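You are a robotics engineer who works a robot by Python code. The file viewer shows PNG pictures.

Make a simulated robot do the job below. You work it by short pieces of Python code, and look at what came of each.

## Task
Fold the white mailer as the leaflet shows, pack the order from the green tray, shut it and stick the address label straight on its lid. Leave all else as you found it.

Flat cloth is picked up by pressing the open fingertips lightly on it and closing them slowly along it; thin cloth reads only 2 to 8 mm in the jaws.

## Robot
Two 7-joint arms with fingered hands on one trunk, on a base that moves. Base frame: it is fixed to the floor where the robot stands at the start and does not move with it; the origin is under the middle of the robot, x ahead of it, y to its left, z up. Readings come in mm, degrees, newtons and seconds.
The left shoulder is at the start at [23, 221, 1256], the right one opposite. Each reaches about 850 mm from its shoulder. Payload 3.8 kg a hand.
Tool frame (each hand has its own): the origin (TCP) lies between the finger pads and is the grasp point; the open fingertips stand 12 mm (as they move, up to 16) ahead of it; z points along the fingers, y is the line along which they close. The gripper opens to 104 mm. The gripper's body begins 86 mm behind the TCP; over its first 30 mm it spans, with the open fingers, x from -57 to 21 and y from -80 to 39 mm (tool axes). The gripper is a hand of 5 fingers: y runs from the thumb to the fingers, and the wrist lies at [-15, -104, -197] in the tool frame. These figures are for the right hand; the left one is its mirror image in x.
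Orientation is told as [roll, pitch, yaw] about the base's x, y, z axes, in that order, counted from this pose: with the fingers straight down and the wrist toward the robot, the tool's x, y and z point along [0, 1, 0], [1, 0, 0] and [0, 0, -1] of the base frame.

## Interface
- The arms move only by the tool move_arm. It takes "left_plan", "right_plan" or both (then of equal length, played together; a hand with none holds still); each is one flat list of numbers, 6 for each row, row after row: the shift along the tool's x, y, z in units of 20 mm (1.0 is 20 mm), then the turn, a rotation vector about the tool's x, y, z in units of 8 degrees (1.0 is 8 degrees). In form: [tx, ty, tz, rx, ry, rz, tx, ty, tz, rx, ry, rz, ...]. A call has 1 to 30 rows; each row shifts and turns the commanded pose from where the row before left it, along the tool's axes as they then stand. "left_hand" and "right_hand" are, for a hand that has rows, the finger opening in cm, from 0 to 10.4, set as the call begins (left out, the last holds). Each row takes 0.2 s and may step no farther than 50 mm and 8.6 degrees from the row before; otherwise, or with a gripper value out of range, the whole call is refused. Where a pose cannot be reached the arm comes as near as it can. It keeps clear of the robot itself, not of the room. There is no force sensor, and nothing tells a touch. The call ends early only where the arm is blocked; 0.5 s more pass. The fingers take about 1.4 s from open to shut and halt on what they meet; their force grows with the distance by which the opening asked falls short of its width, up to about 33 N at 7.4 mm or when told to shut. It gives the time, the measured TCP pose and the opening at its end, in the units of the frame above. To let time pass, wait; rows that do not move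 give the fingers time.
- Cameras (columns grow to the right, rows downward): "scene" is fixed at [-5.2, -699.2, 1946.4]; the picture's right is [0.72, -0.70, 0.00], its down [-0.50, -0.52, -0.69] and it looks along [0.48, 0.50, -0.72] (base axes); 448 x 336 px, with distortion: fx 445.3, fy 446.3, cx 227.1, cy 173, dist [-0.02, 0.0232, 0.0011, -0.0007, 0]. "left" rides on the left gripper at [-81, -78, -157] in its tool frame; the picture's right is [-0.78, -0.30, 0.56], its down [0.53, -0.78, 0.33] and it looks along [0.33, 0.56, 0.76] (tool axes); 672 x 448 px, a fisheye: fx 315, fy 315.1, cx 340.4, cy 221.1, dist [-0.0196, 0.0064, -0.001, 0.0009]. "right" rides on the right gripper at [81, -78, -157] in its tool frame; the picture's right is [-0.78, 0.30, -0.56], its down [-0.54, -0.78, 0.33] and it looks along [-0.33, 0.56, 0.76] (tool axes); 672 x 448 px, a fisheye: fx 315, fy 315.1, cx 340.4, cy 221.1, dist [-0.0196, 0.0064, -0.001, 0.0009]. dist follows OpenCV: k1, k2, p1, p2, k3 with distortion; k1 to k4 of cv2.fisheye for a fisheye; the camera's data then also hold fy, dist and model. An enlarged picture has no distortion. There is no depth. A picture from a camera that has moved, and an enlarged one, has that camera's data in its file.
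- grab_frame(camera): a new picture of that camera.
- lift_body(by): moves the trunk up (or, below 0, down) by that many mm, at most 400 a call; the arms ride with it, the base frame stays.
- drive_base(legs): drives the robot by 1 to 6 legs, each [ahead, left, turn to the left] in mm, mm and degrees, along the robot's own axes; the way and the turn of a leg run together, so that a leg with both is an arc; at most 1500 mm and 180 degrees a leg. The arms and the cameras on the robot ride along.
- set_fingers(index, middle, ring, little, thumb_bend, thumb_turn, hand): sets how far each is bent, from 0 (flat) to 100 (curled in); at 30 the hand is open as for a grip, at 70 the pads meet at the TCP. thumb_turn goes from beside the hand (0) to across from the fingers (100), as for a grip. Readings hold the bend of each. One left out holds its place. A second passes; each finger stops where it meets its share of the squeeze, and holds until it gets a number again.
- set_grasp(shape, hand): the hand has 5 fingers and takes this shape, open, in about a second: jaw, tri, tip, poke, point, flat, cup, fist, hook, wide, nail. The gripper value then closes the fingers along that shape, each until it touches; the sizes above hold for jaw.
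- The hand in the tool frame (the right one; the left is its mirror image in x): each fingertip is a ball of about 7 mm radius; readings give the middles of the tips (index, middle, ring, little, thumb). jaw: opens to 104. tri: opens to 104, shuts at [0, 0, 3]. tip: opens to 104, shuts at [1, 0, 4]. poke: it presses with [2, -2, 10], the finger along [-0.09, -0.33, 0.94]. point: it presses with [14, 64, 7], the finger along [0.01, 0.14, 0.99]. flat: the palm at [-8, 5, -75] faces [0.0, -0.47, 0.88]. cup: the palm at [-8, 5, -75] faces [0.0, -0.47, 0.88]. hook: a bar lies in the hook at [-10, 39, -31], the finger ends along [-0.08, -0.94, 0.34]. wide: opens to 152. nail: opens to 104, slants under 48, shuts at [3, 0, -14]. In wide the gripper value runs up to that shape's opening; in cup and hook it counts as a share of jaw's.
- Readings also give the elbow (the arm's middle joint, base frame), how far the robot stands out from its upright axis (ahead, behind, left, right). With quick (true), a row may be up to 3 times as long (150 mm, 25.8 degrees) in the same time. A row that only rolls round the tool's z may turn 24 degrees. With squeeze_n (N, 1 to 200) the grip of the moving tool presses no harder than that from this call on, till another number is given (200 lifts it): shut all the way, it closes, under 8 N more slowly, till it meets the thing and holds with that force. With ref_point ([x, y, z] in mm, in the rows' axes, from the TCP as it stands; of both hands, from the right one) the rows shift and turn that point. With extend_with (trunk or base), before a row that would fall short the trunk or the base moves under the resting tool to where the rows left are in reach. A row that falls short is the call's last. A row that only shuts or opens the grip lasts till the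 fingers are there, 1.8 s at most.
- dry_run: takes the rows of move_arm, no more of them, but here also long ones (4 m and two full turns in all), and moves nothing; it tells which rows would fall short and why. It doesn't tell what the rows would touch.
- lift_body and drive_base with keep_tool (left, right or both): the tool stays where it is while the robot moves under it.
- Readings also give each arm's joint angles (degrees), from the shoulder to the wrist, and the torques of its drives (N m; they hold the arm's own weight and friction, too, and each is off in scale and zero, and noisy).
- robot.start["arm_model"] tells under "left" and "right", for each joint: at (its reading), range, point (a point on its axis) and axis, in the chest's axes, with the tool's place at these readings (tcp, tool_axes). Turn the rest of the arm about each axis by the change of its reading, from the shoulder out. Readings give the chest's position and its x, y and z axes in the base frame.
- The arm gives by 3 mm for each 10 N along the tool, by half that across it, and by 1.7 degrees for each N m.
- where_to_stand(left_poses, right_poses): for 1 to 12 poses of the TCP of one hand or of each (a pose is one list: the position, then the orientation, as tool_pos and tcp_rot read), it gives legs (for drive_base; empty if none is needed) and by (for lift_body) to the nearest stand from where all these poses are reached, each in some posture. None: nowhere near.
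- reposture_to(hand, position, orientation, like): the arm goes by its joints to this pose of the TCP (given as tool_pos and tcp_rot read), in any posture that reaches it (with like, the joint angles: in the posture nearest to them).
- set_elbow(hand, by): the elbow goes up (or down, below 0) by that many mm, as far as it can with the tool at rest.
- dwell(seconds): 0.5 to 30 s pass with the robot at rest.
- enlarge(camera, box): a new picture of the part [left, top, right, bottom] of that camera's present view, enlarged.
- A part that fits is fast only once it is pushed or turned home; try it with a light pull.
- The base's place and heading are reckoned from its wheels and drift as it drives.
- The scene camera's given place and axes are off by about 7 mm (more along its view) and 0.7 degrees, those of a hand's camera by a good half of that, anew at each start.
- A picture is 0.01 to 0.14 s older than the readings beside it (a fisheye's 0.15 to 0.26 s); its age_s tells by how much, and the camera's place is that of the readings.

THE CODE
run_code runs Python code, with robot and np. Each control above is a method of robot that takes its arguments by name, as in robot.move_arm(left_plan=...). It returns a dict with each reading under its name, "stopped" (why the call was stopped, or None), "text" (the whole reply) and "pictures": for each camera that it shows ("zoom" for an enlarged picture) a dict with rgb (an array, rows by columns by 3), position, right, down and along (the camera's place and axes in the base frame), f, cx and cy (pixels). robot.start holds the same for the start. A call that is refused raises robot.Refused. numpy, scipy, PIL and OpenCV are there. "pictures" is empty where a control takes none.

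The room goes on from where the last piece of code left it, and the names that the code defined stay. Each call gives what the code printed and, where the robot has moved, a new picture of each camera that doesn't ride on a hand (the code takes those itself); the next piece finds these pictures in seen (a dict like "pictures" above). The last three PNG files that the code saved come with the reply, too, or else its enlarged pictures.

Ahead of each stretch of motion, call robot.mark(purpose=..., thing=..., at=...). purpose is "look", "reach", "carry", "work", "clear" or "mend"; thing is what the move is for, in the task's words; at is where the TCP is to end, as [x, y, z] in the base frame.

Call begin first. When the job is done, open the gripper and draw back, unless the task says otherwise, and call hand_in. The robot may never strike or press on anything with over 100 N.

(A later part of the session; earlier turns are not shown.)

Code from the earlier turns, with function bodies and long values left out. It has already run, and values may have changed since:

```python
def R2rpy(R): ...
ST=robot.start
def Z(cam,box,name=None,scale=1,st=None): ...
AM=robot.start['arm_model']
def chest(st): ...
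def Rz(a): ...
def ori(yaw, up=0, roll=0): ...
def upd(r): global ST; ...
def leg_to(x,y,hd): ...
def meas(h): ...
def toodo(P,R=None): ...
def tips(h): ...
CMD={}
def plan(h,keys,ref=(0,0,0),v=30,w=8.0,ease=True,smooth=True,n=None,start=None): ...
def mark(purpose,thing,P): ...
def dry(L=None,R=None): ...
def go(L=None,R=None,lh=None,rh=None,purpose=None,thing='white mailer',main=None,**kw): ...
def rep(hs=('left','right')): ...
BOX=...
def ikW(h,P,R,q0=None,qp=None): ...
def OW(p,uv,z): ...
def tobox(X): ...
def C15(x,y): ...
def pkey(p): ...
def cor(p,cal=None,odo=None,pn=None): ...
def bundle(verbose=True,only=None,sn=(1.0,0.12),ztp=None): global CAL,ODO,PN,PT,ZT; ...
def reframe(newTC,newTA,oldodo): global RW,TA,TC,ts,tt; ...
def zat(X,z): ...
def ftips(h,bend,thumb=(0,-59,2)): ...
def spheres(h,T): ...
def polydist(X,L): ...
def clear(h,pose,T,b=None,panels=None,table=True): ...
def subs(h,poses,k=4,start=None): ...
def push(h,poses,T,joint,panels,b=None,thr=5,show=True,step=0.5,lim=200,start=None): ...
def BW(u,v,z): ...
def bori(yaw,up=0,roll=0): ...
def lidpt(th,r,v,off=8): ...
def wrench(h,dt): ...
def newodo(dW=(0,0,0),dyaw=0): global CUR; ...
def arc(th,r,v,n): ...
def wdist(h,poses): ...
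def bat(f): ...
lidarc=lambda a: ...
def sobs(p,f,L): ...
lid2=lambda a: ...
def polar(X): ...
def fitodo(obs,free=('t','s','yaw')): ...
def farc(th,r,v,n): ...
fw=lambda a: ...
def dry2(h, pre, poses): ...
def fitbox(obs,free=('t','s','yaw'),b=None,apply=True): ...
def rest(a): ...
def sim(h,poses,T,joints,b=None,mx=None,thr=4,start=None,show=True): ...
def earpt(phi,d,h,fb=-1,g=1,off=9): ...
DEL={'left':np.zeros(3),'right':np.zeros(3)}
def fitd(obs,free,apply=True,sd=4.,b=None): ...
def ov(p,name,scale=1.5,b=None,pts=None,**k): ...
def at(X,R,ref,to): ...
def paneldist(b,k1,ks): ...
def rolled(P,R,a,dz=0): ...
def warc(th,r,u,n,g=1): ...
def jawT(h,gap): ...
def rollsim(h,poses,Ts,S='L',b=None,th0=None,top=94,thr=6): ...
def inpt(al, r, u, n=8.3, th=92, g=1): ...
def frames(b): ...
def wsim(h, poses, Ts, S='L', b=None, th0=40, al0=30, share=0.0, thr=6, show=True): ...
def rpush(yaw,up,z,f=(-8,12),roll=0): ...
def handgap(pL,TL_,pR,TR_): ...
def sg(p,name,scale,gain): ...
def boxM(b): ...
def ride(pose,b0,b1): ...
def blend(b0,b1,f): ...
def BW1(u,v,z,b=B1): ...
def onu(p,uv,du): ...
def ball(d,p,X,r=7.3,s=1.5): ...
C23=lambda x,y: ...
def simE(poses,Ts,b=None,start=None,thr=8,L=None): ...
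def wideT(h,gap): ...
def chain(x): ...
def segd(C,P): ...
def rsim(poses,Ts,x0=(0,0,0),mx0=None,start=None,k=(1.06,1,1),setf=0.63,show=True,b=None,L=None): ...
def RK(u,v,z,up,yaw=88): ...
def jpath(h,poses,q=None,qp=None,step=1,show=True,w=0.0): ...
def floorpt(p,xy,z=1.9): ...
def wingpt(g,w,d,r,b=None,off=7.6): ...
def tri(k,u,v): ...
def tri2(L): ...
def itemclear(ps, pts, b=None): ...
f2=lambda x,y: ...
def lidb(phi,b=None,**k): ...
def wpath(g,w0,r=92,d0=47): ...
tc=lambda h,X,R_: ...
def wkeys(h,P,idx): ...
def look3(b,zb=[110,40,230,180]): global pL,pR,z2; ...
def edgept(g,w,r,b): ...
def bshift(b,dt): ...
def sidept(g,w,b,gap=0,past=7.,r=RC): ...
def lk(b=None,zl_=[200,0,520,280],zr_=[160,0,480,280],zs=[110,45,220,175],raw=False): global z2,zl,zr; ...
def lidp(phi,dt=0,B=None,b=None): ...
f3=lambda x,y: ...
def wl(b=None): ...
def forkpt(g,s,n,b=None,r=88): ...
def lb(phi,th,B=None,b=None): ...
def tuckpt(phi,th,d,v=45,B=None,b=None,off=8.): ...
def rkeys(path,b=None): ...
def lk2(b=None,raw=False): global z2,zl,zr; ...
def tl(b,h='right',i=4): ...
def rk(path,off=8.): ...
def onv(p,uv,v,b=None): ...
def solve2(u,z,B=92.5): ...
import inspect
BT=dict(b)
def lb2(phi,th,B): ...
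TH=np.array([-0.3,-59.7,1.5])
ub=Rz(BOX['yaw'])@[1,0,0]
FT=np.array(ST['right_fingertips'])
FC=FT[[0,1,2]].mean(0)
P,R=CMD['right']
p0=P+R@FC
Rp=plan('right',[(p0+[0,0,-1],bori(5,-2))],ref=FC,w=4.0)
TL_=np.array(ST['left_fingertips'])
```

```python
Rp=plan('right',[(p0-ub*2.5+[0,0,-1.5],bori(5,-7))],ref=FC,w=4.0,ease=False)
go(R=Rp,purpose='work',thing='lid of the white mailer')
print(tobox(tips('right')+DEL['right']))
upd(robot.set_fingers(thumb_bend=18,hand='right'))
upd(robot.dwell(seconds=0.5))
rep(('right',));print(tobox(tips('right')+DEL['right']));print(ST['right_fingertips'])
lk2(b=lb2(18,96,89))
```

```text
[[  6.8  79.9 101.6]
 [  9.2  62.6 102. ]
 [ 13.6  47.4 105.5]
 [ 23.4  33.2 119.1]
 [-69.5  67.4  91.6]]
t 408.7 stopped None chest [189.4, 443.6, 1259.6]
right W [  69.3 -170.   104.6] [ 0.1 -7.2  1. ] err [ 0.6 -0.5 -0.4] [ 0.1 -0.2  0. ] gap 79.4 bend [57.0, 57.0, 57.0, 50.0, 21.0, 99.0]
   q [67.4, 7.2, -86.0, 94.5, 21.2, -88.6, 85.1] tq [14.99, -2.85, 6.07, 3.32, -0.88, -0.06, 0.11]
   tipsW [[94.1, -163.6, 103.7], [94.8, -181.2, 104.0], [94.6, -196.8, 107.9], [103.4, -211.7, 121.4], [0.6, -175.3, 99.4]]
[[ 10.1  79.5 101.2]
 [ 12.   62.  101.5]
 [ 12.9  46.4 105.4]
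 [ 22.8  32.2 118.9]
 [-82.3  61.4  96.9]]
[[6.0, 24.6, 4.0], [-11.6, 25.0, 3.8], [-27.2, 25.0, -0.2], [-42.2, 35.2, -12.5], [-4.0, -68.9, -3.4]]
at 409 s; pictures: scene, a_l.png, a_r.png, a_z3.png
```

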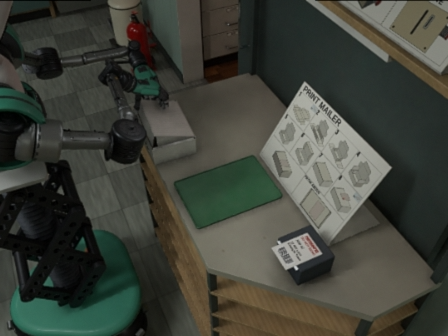

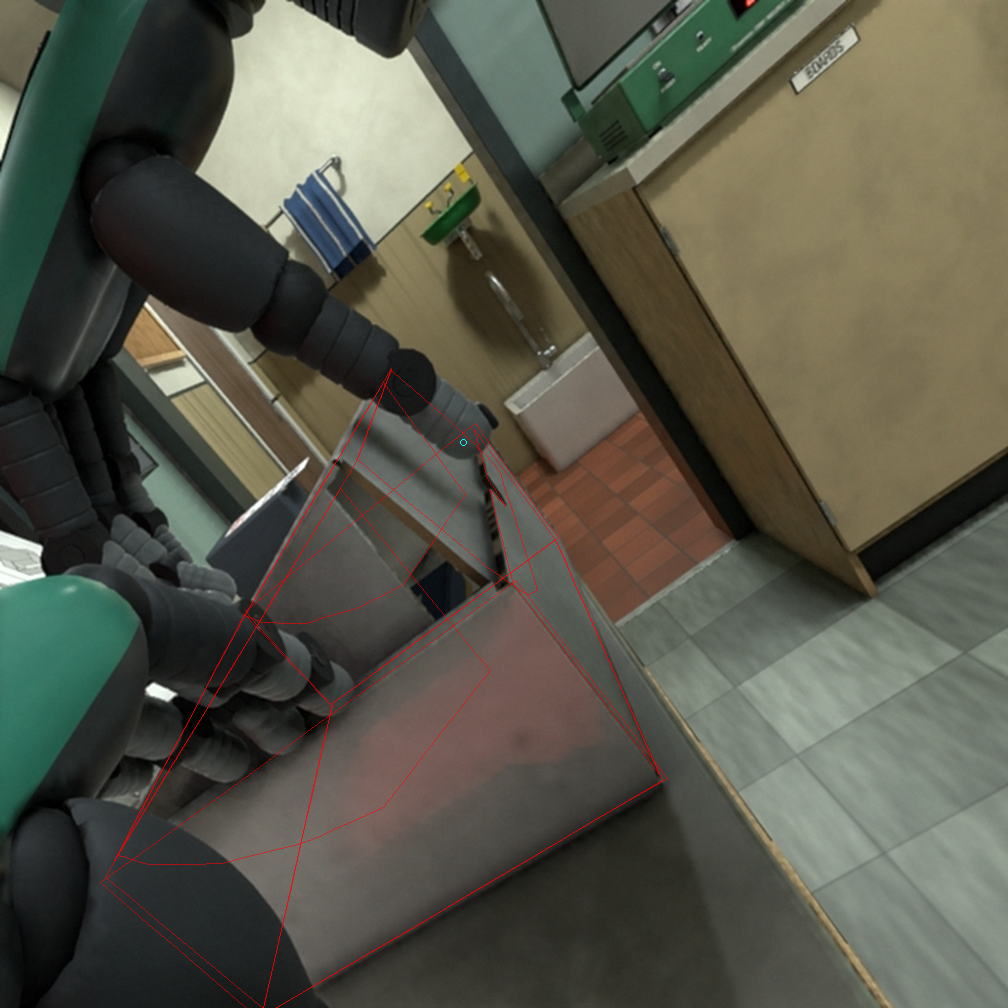

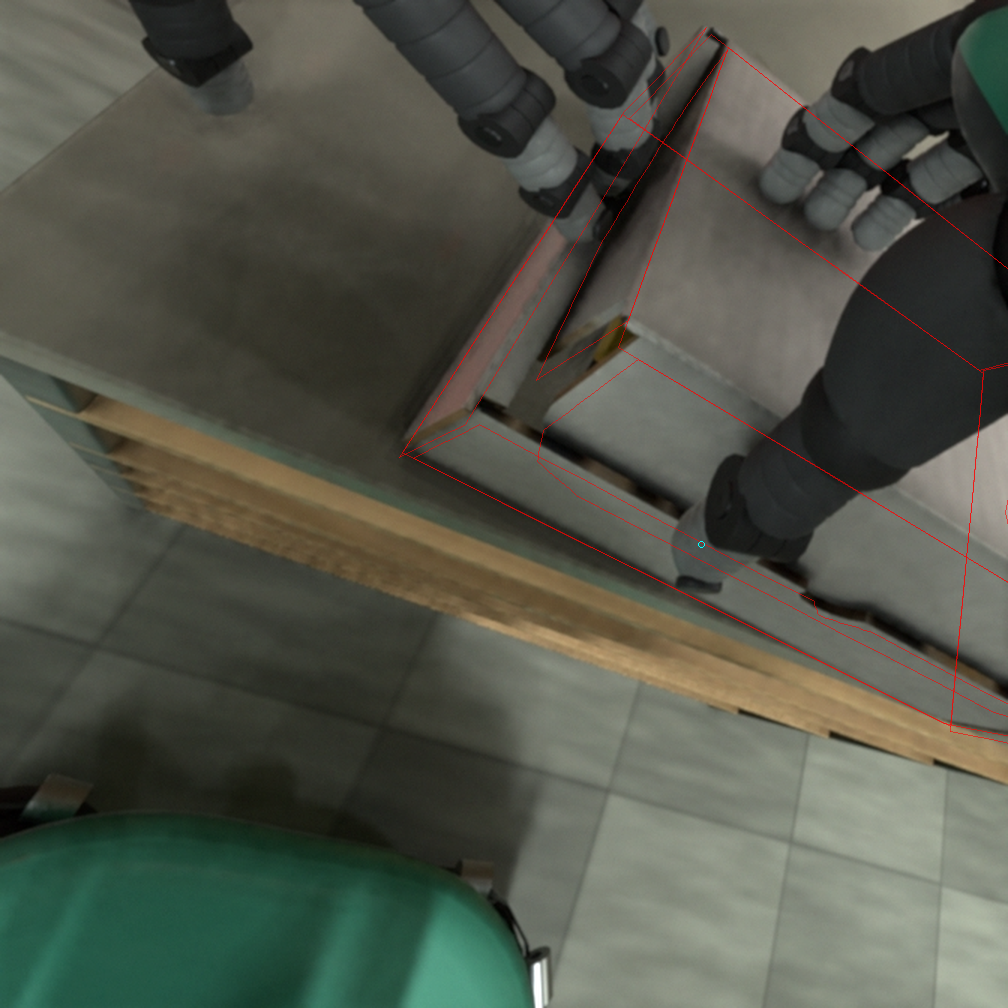

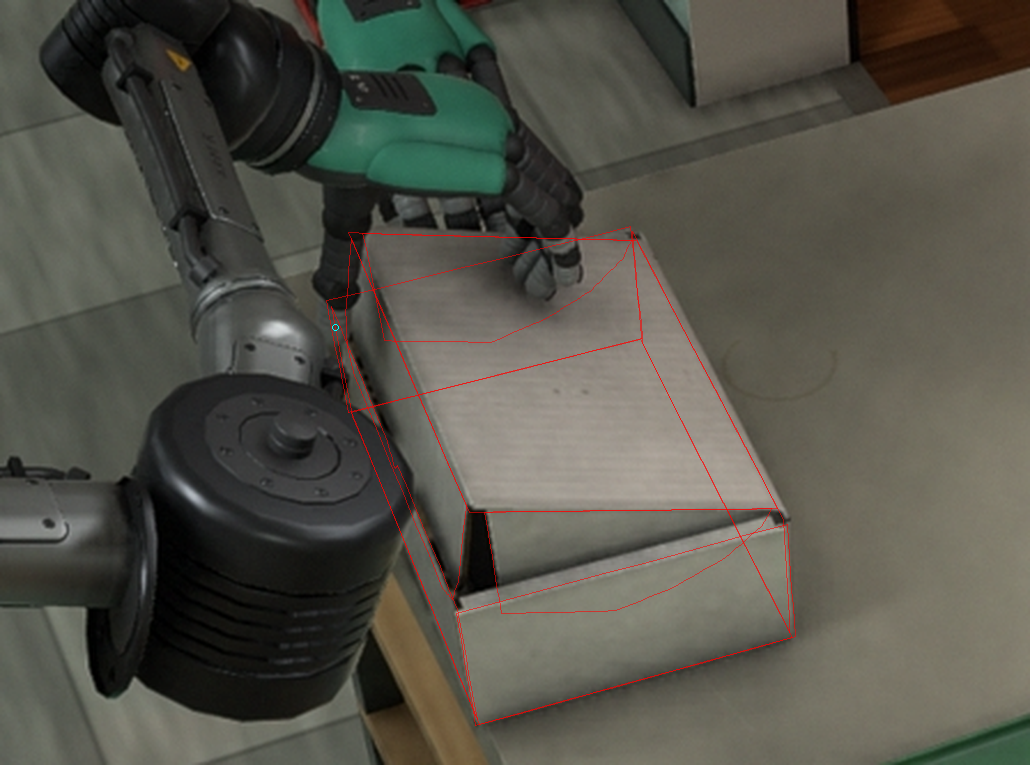

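```python
FT=np.array(ST['right_fingertips']);FC=FT[[0,1]].mean(0)
P,R=CMD['right'];p0=P+R@FC
Rp=plan('right',[(p0-ub*2.5+[0,0,-12],bori(5,-3)),(p0-ub*3.5+[0,0,-24],bori(5,1))],ref=FC,v=4.5,w=4.0,ease=False)
r=dry(R=Rp)
print([handgap(meas('left'),TL_,x,FT) for x in Rp[::2]])
print([tobox(Rp[-1][0]+Rp[-1][1]@f+DEL['right']).round(1) for f in FT])
go(R=Rp,purpose='work',thing='lid of the white mailer')
upd(robot.dwell(seconds=0.5))
rep(('right',));print(tobox(tips('right')+DEL['right']));print(ST['right_fingertips'])
lk2(b=lb2(1,92,89))
```

```text
dry 6 rows: every row is in reach
right fingertips at the last pose, as now bent (base frame): [[708.0, 397.0, 930.0], [704.0, 380.0, 930.0], [699.0, 365.0, 934.0], [704.0, 347.0, 947.0], [617.0, 416.0, 938.0]]
[(32, 'ring', 'index'), (30, 'ring', 'index'), (28, 'middle', 'index')]
[array([ 6. , 79.9, 77.6]), array([ 7.9, 62.4, 77.8]), array([ 9.4, 46.9, 81.8]), array([21. , 32.9, 93.9]), array([-86.1,  61.8,  86.6])]
t 410.9 stopped None chest [189.4, 443.7, 1259.5]
right W [  64.6 -171.1   83.3] [0.2 1.  1.1] err [-1.  -1.8 -1.2] [0.2 0.  0.1] gap 77.7 bend [58.0, 57.0, 57.0, 50.0, 19.0, 99.0]
   q [65.7, 6.4, -83.2, 89.6, 27.9, -86.7, 80.5] tq [14.31, -3.14, 5.76, 3.3, -0.7, 0.03, 0.09]
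   tipsW [[87.6, -165.4, 80.1], [88.8, -182.0, 78.9], [90.1, -197.8, 83.0], [100.9, -212.7, 95.1], [-4.0, -175.6, 87.3]]
[[  3.8  77.3  77.6]
 [  6.1  60.7  76.4]
 [  8.5  45.1  80.5]
 [ 20.2  31.   92.6]
 [-86.9  60.7  84.8]]
[[5.3, 23.2, 2.8], [-11.4, 24.0, 4.0], [-27.2, 25.0, -0.2], [-42.2, 35.2, -12.5], [-3.1, -68.7, -2.8]]
at 411 s; pictures: scene, a_l.png, a_r.png, a_z3.png
```

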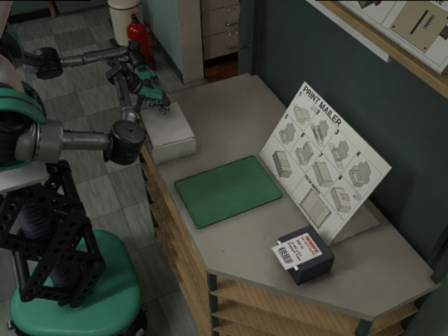

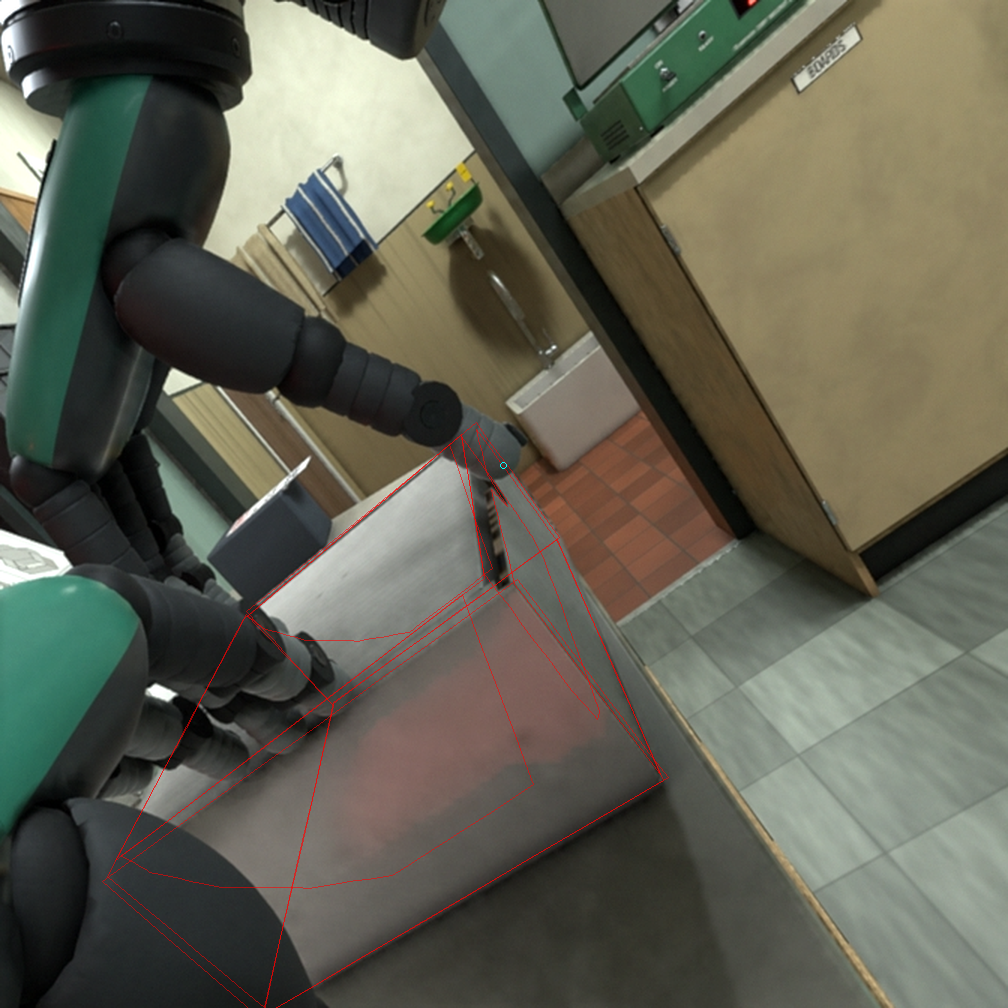

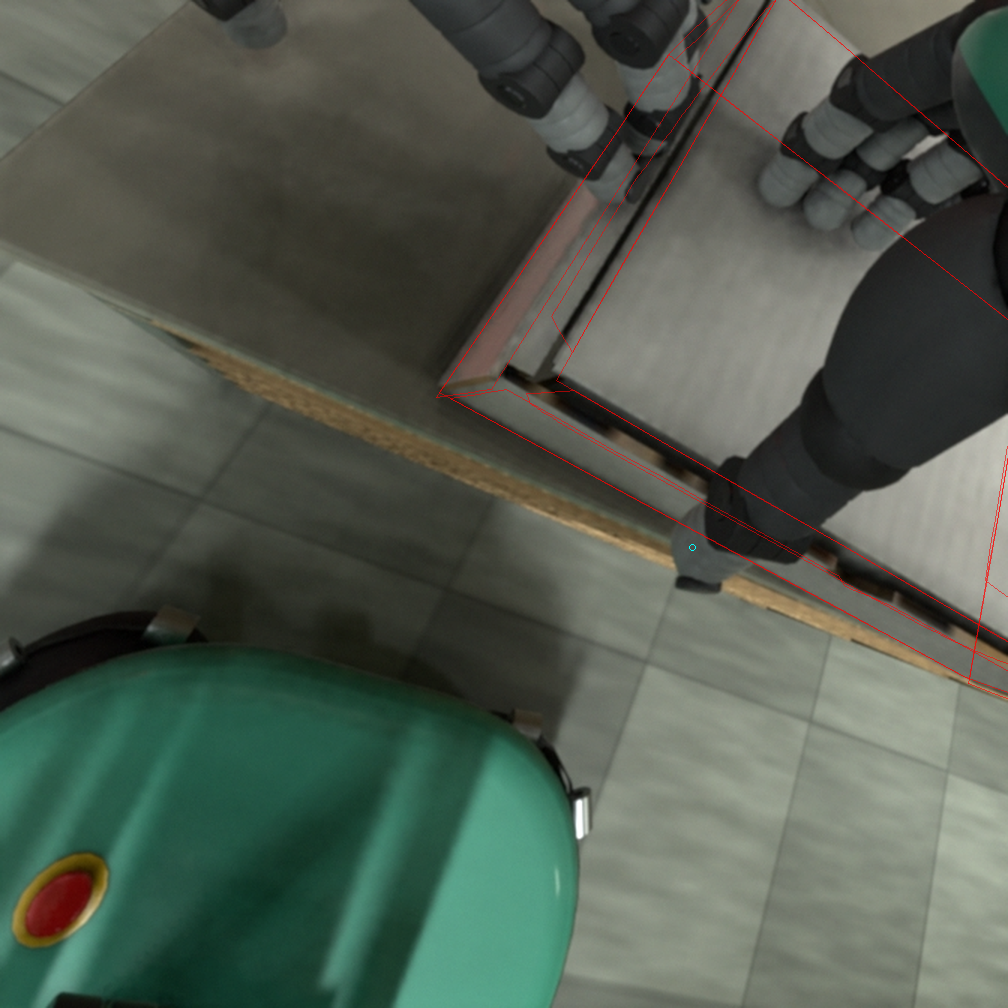

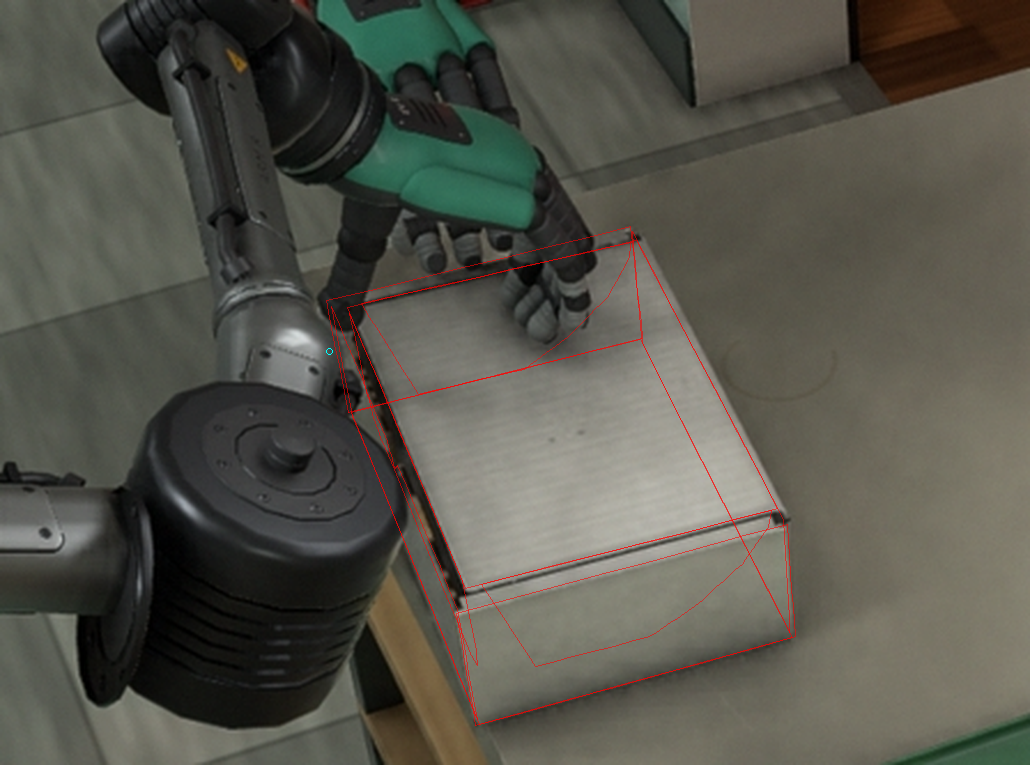

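```python
za=Z('scene',[140,95,200,165]);zb=Z('left',[330,120,430,220]);zc=Z('right',[230,270,330,370])
sg(za,'a_1.png',2.2,1.45);sg(zb,'a_2.png',1.3,1.6);sg(zc,'a_3.png',1.3,1.8)
print(za['rgb'].shape,zb['rgb'].shape)
```

```text
(333, 448, 3) (672, 672, 3)
at 411 s; pictures: a_1.png, a_2.png, a_3.png
```

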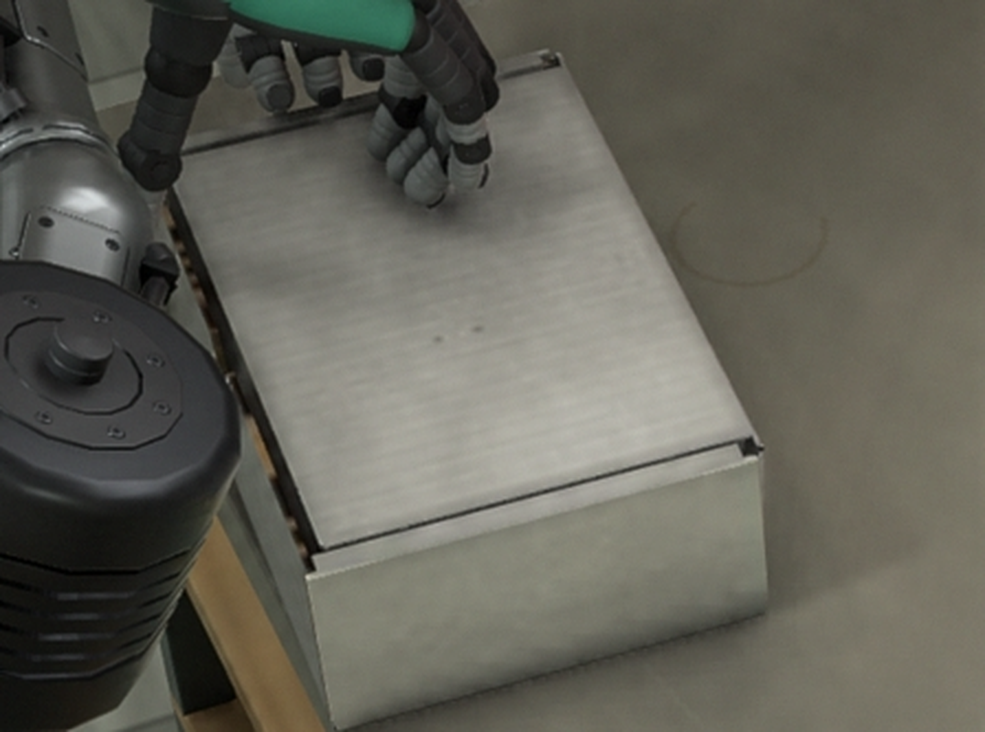

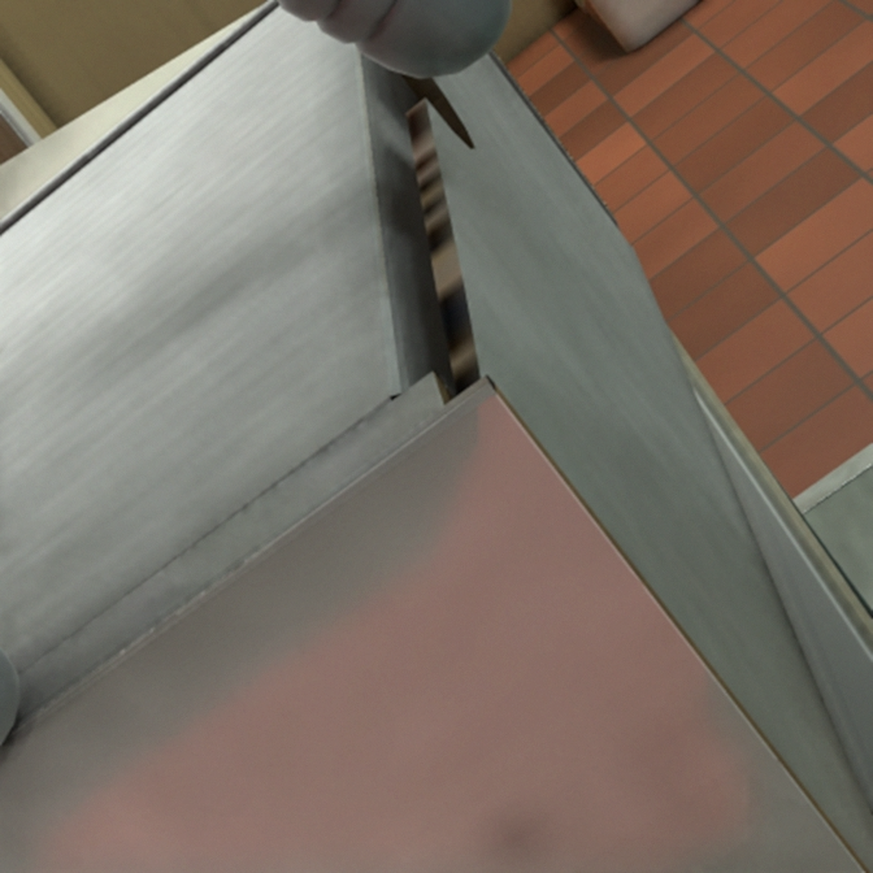

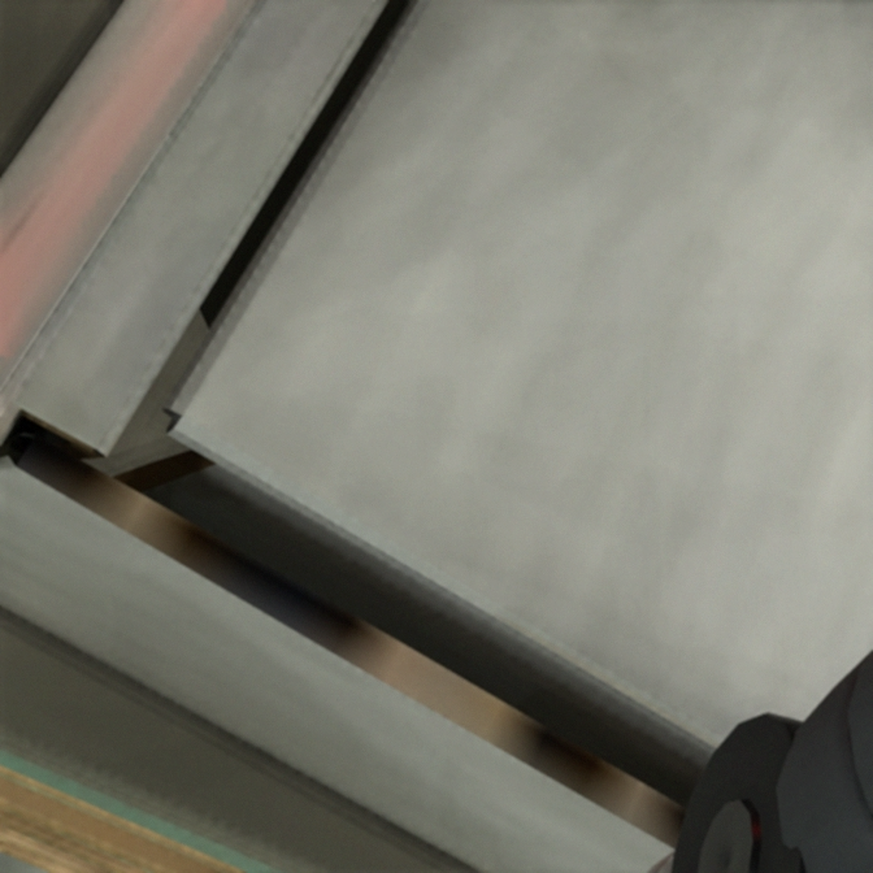

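```python
P,R=CMD['right'];p0=P+R@FC
R1=plan('right',[(p0-ub*2.5+[0,0,-1.5],None)],ref=FC,v=2,ease=False)
R1+=[R1[-1]]
go(R=R1,purpose='work',thing='lid of the white mailer')
zb1=Z('left',[330,120,430,220])
R2=plan('right',[(p0-ub*3+[0,0,7],None),(p0-ub*10+[0,0,24],None)],ref=FC,v=8,ease=False)
go(R=R2,purpose='clear',thing='lid of the white mailer')
upd(robot.dwell(seconds=0.7))
rep(('right',));print(tobox(tips('right')+DEL['right']))
za=Z('scene',[140,95,200,165]);zb=Z('left',[330,120,430,220])
sg(za,'a_1.png',2.2,1.45);sg(zb1,'a_2.png',1.0,1.6);sg(zb,'a_3.png',1.3,1.6)
```

```text
t 413.9 stopped None chest [189.4, 443.7, 1260.4]
right W [  56.8 -169.1  108.4] [0.1 1.  1.1] err [ 1.2 -0.4 -0.1] [0.1 0.  0.1] gap 78.7 bend [57.0, 57.0, 57.0, 50.0, 18.0, 99.0]
   q [67.9, 6.5, -82.4, 92.8, 30.0, -90.1, 81.3] tq [14.65, -3.2, 6.02, 3.42, -0.8, -0.03, 0.11]
   tipsW [[80.2, -163.5, 104.6], [81.2, -179.8, 104.7], [82.3, -195.8, 108.1], [93.1, -210.6, 120.2], [-11.8, -173.6, 112.4]]
[[ -3.7  78.6 102.1]
 [ -1.7  62.5 102.2]
 [  0.6  46.6 105.6]
 [ 12.3  32.6 117.7]
 [-94.8  62.3 109.9]]
at 414 s; pictures: scene, a_1.png, a_2.png, a_3.png
```

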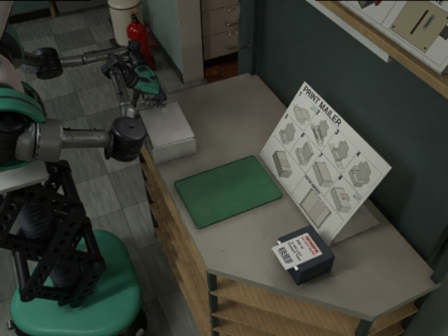

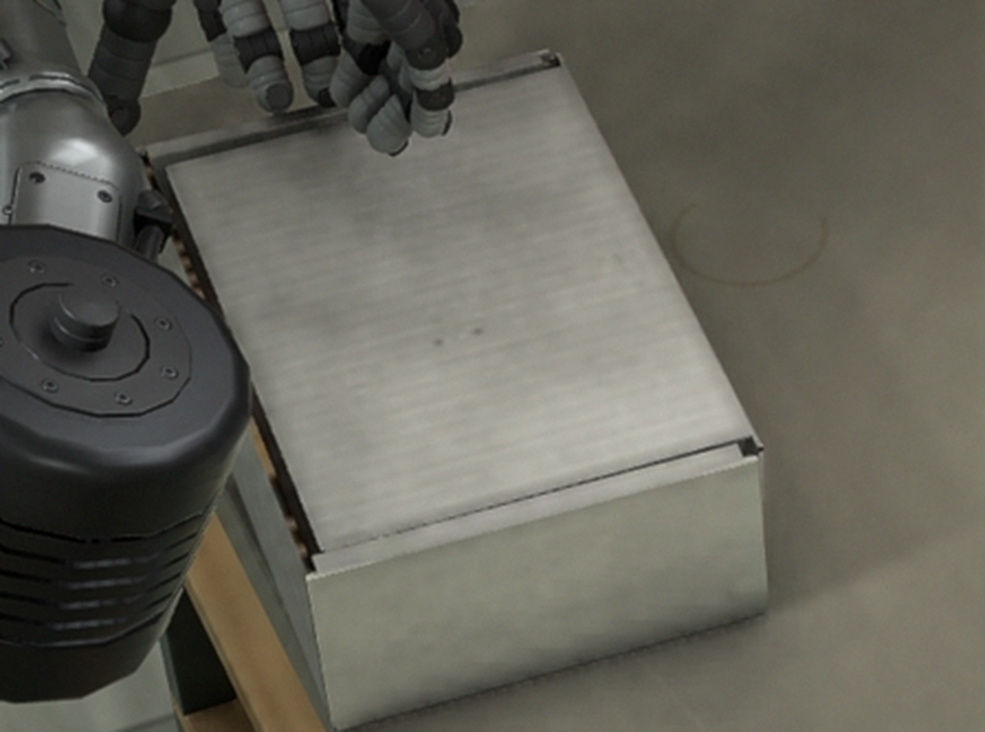

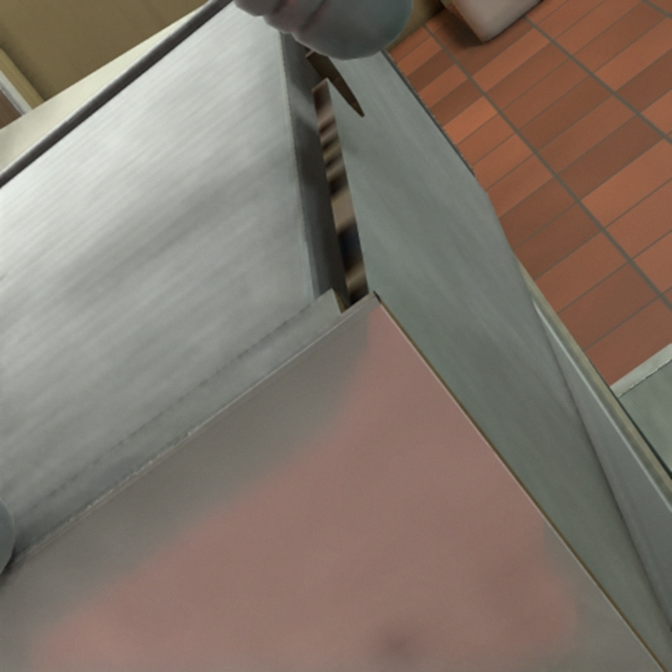

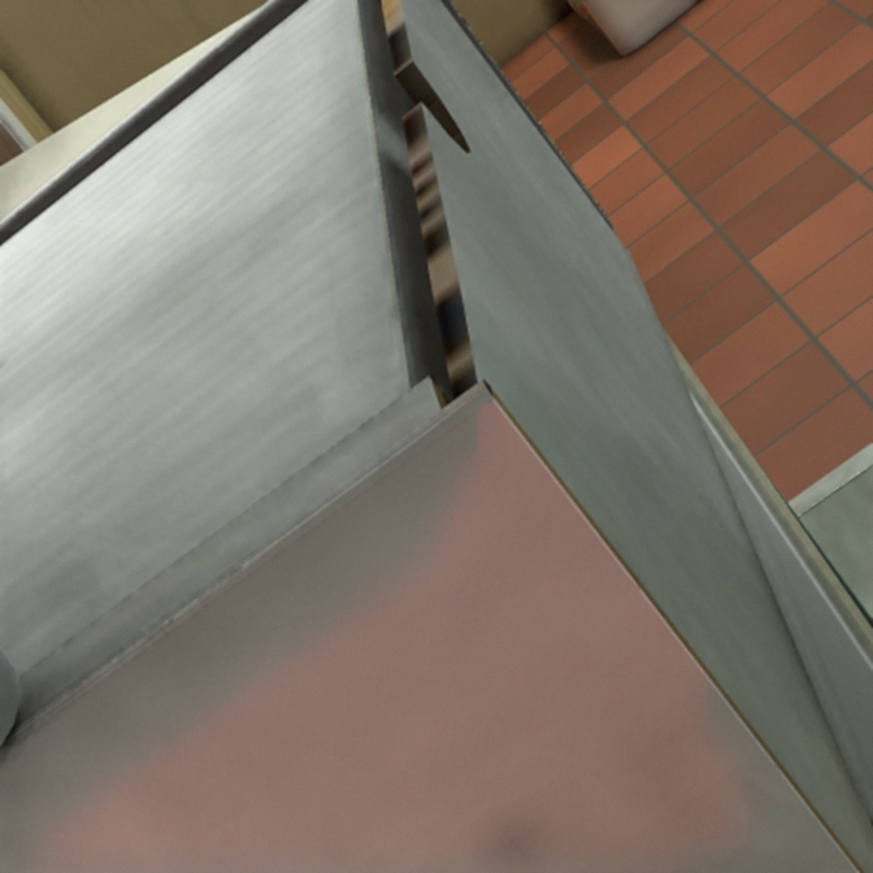

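```python
za=Z('scene',[262,212,346,290]);zb=Z('scene',[280,160,375,245]);zc=Z('scene',[110,60,448,336])
sg(za,'a_1.png',2.2,1.2);sg(zb,'a_2.png',2.2,1.1);sg(zc,'a_3.png',2.2,1.3)
import os;print(sorted(os.listdir('.')))
```

```text
['.link', '.mark', '.new', '.shown', 'a.png', 'a_1.png', 'a_2.png', 'a_3.png', 'a_l.png', 'a_r.png', 'a_s.png', 'a_z.png', 'a_z2.png', 'a_z3.png', 'b.png', 'c.png', 'l.png', 'l0.png', 'l2.png', 'now.json', 'pics', 'printed.txt', 'r.png', 'r0.png', 's.png', 's0.png', 'top.png', 'z1.png', 'z1o.png', 'z2.png', 'z3.png', 'z3o.png', 'z4.png', 'z4a.png', 'z4o.png', 'z5.png', 'z6.png', 'zf.png', 'zl1.png', 'zl2.png', 'zr1.png', 'zr2.png', 'zs.png', 'zs1.png', 'zs2.png', 'zt.png', 'zu.png']
at 414 s; pictures: a_1.png, a_2.png, a_3.png
```

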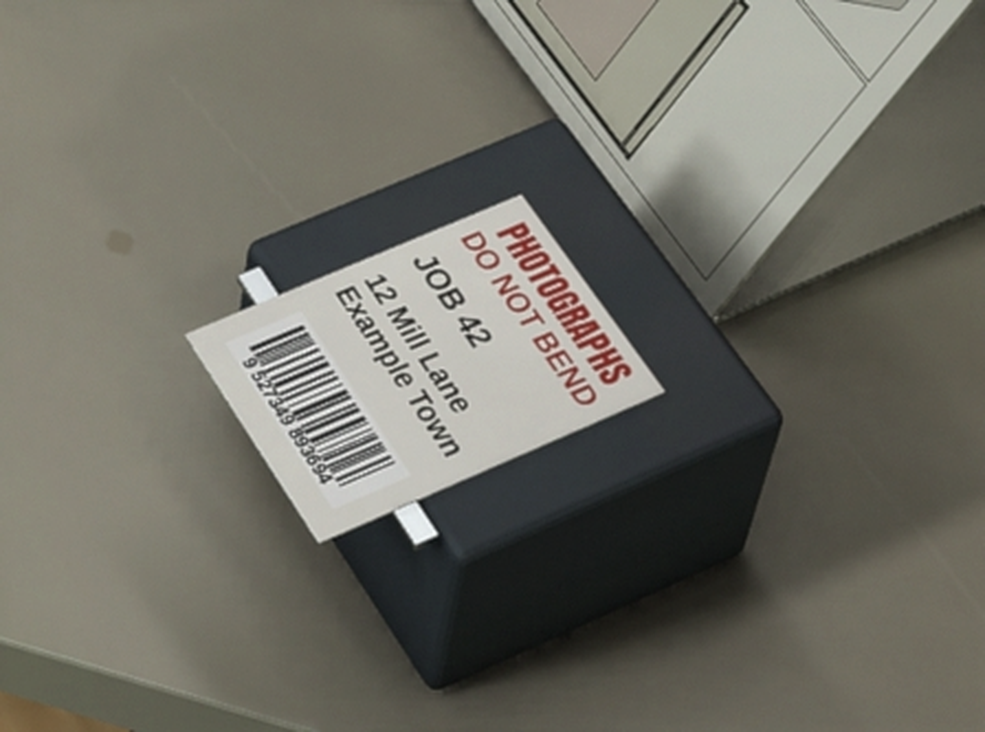

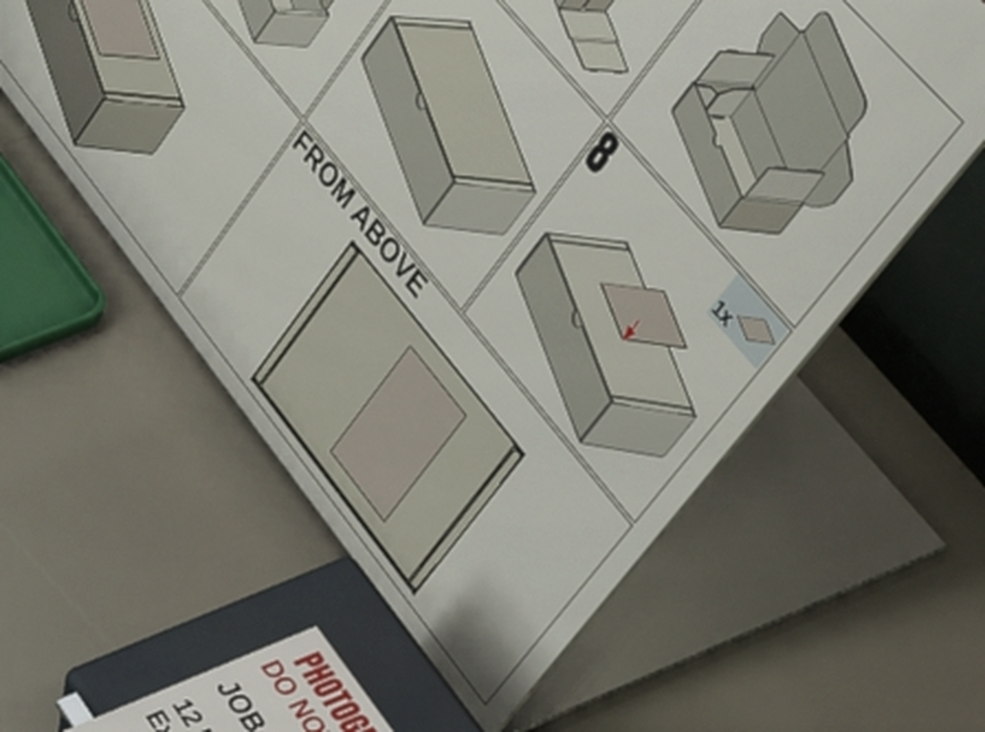

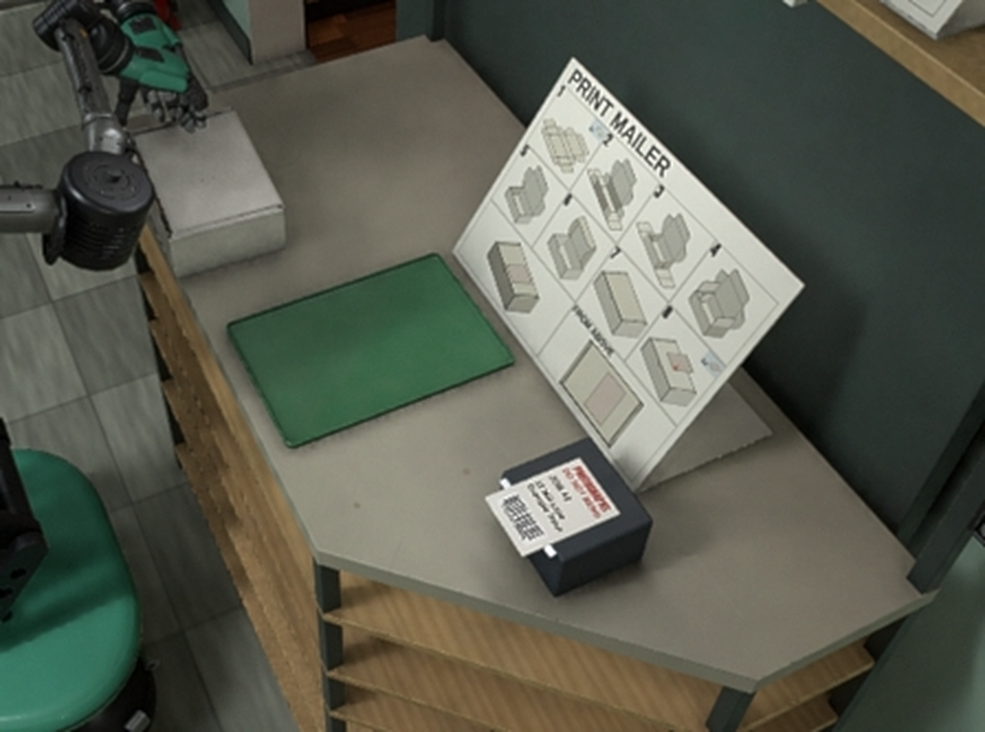

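```python
import cv2
H=cv2.getPerspectiveTransform(np.float32([[353,242],[525,453],[414,594],[252,379]]),np.float32([[-118.5,76.5],[118.5,76.5],[118.5,-76.5],[-118.5,-76.5]]))
print(cv2.perspectiveTransform(np.float32([[[414,346],[466,415],[384,521],[330,451]]]),H).round(1))
f22=lambda x,y:((x+.5)/2.2-.5,(y+.5)/2.2-.5)
for z in (70,76,82):
    print(z,[OW(za,f22(*q),z)[0].round(1).tolist() for q in ((522,194),(664,391),(318,543),(186,334))])
print('bar',[OW(za,f22(*q),75)[0].round(1).tolist() for q in ((239,274),(261,267),(438,536),(416,545))])
print('disp top',[OW(za,f22(*q),74)[0].round(1).tolist() for q in ((250,243),(555,120),(782,412),(462,562))])
print('disp foot',[OW(za,f22(*q),0)[0].round(1).tolist() for q in ((436,690),(745,555))])
f22c=f22
print('table',[OW(zc,f22(*q),0)[0].round(1).tolist() for q in ((318,553),(757,680),(933,590),(425,35))])
print('tray',[OW(zc,f22(*q),12)[0].round(1).tolist() for q in ((226,325),(440,253),(514,360),(290,446))])
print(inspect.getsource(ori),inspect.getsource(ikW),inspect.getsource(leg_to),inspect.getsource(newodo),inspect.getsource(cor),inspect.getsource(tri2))
```

```text
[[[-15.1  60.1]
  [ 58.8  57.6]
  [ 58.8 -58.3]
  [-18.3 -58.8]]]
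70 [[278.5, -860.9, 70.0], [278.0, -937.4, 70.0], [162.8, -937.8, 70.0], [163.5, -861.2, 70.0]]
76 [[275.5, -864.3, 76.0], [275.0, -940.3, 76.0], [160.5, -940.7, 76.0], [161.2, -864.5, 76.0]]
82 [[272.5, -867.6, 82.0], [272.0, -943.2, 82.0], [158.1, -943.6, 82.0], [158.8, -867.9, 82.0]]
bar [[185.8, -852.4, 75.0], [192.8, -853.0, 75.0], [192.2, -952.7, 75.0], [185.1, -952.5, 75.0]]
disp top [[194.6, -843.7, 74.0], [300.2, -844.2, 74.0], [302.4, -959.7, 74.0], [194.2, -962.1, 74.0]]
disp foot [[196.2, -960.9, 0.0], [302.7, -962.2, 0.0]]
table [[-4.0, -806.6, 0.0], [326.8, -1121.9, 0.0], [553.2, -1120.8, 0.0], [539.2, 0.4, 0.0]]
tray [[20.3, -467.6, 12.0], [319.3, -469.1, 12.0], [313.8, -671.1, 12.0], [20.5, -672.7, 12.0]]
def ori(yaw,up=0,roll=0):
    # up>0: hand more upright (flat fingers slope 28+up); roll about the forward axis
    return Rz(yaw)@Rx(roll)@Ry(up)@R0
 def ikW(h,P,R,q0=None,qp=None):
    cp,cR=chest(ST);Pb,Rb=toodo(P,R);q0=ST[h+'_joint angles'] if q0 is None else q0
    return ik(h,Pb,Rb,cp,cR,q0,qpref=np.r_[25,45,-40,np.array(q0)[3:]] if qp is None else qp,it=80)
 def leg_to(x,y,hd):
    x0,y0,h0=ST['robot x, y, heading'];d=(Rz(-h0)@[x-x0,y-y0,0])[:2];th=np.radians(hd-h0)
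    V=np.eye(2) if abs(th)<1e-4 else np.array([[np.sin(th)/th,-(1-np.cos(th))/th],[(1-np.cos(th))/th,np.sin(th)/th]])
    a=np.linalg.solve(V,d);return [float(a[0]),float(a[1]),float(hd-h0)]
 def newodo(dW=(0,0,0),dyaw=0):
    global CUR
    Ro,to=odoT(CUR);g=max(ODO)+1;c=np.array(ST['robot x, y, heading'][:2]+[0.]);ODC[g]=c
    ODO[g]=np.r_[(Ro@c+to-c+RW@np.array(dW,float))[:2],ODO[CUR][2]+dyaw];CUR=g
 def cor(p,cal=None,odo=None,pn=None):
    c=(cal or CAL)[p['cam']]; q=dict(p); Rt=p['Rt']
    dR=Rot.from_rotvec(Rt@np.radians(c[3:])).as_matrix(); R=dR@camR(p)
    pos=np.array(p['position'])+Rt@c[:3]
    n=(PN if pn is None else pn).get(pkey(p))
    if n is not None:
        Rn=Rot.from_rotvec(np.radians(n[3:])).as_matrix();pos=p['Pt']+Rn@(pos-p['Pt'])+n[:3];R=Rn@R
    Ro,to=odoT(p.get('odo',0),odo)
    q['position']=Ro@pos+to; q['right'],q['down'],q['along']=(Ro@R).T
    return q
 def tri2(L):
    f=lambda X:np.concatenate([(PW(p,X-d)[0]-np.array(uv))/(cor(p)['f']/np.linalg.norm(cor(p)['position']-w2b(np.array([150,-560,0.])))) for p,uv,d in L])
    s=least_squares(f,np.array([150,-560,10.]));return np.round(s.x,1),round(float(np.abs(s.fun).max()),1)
at 414 s; pictures: none, as the robot has not moved
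```

```python
from PIL import Image
zf=Z('scene',[297,184,337,232]);zg=Z('scene',[272,136,304,174]);zh=Z('scene',[322,168,362,206])
print(zf['rgb'].shape)
# leaflet corners in zc
LC=[(573,58),(804,286),(634,493),(453,249)]
def ray(p,uv):
    q=cor(p);d=q['along']+q['right']*(uv[0]-q['cx'])/q['f']+q['down']*(uv[1]-q['cy'])/q['f'];return d
def rect(p,name,box,sc):
    # homography leaflet (a,b in 0..1) -> rays -> picture
    dirs=[ray(zc,f22(*c)) for c in LC];q=cor(p)
    uv=[[q['cx']+q['f']*(d@q['right'])/(d@q['along']),q['cy']+q['f']*(d@q['down'])/(d@q['along'])] for d in dirs]
    Wd,Hd=420,297
    dst=(np.array([[0,0],[Wd,0],[Wd,Hd],[0,Hd]])-box[:2])*sc
    Hm=cv2.getPerspectiveTransform(np.float32(uv),np.float32(dst))
    im=cv2.warpPerspective(p['rgb'],Hm,(int((box[2]-box[0])*sc),int((box[3]-box[1])*sc)),flags=cv2.INTER_CUBIC)
    im=np.clip(im*1.35,0,255).astype(np.uint8);Image.fromarray(im).save(name);return im
imf=rect(zf,'a_1.png',np.array([215,195,415,297]),5)
rect(zg,'a_2.png',np.array([20,195,190,297]),5)
rect(zh,'a_3.png',np.array([300,105,420,210]),6);
```

```text
(333, 448, 3)
at 414 s; pictures: a_1.png, a_2.png, a_3.png
```

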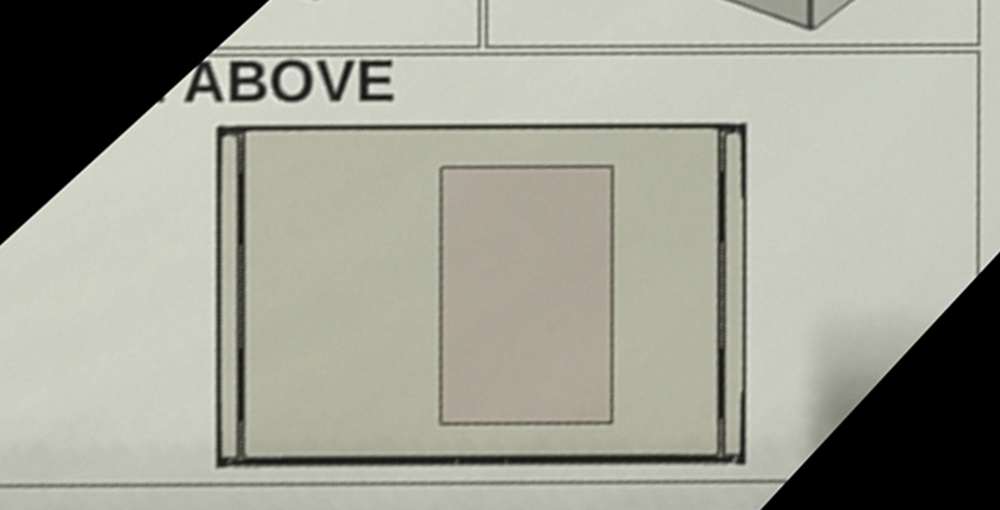

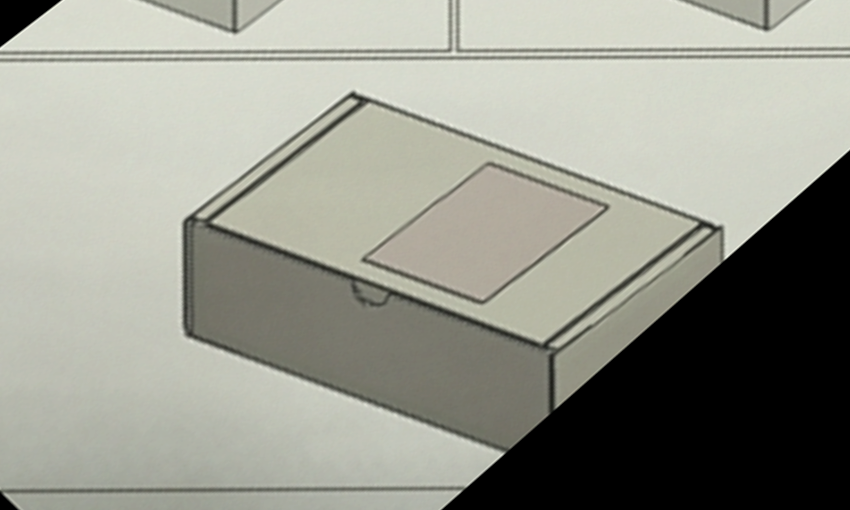

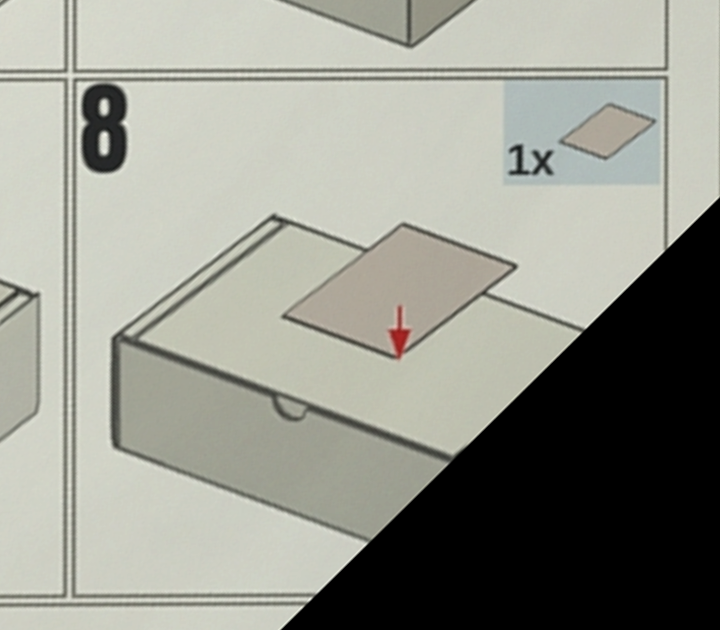

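```python
BOX.update({k:BT[k] for k in ('t','s','yaw','F')});BOX.update(B=88.5,lid=92.3,tuck=88)
ub=Rz(BOX['yaw'])@[1,0,0]
def od(P,R):
    Pb,Rb=toodo(np.array(P,float),R);return list(map(float,Pb))+list(map(float,R2rpy(Rb)))
RLAB=ori(0,-70);PLAB=np.array([170,-903,76.])
BN=dict(BOX);BN['t']+=50;BN['yaw']=-1
def BWn(u,v,z): return np.array([BN['t'],BN['s'],0])+Rz(BN['yaw'])@[u,v,z]
PLAY=BWn(-44,-20,108)
print('wd',wdist('right',[(PLAB,RLAB),(PLAY,RLAB)]))
for nm,P_ in (('lab',PLAB),('lay',PLAY)):
    print(nm,ikW('right',P_,RLAB))
print(clear('right',(PLAB,RLAB),jawT('right',25),panels=['lid']))
print(clear('right',(PLAY,RLAB),jawT('right',1),b=BN,panels=['lid','F']))
r=robot.where_to_stand(right_poses=[od(PLAB,RLAB),od(PLAY,RLAB)]);print(r['text'])
print([ (a,b) for a,b in zip(AM['right']['at'],AM['right']['range'])])
print(ST['robot x, y, heading'],chest(ST))
```

```text
wd [635 467]
lab (array([  49.2,   48.3, -117. ,   15. ,  -80.6,  -71.6,  169. ]), np.float64(31.094330989718035), np.float64(47.25310415204738), array([ 233.1,  -15. , 1102.6]))
lay (array([ 41.7,  20.7, -94.2,  93.9, -68.8, -88.2, 106.9]), np.float64(2.5351543477699e-13), np.float64(1.1472701953153186e-14), array([ 302.3,   93.6, 1038.2]))
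{'lid': (441.1, 'cam', [278, -576, 17]), 'table': (22.9, 'wrist')}
{'lid': (17.2, 'thumb', [295, -18, -28]), 'F': (14.0, 'thumb', [-169, -18, -2]), 'table': (82.3, 'thumb')}
legs: []
by: -200.0
[(-3.69, [-66.0, 170.0]), (146.62, [-23.0, 147.0]), (-37.74, [-147.0, 147.0]), (120.92, [2.0, 144.0]), (41.23, [-164.0, 164.0]), (8.91, [-115.0, 115.0]), (90.75, [-172.0, 172.0])]
[211.1, 436.8, -18.4] (array([ 189.4,  443.7, 1260.4]), array([[ 0.9,  0.3,  0. ],
       [-0.3,  0.9, -0. ],
       [-0. , -0. ,  1. ]]))
at 414 s; pictures: scene
```

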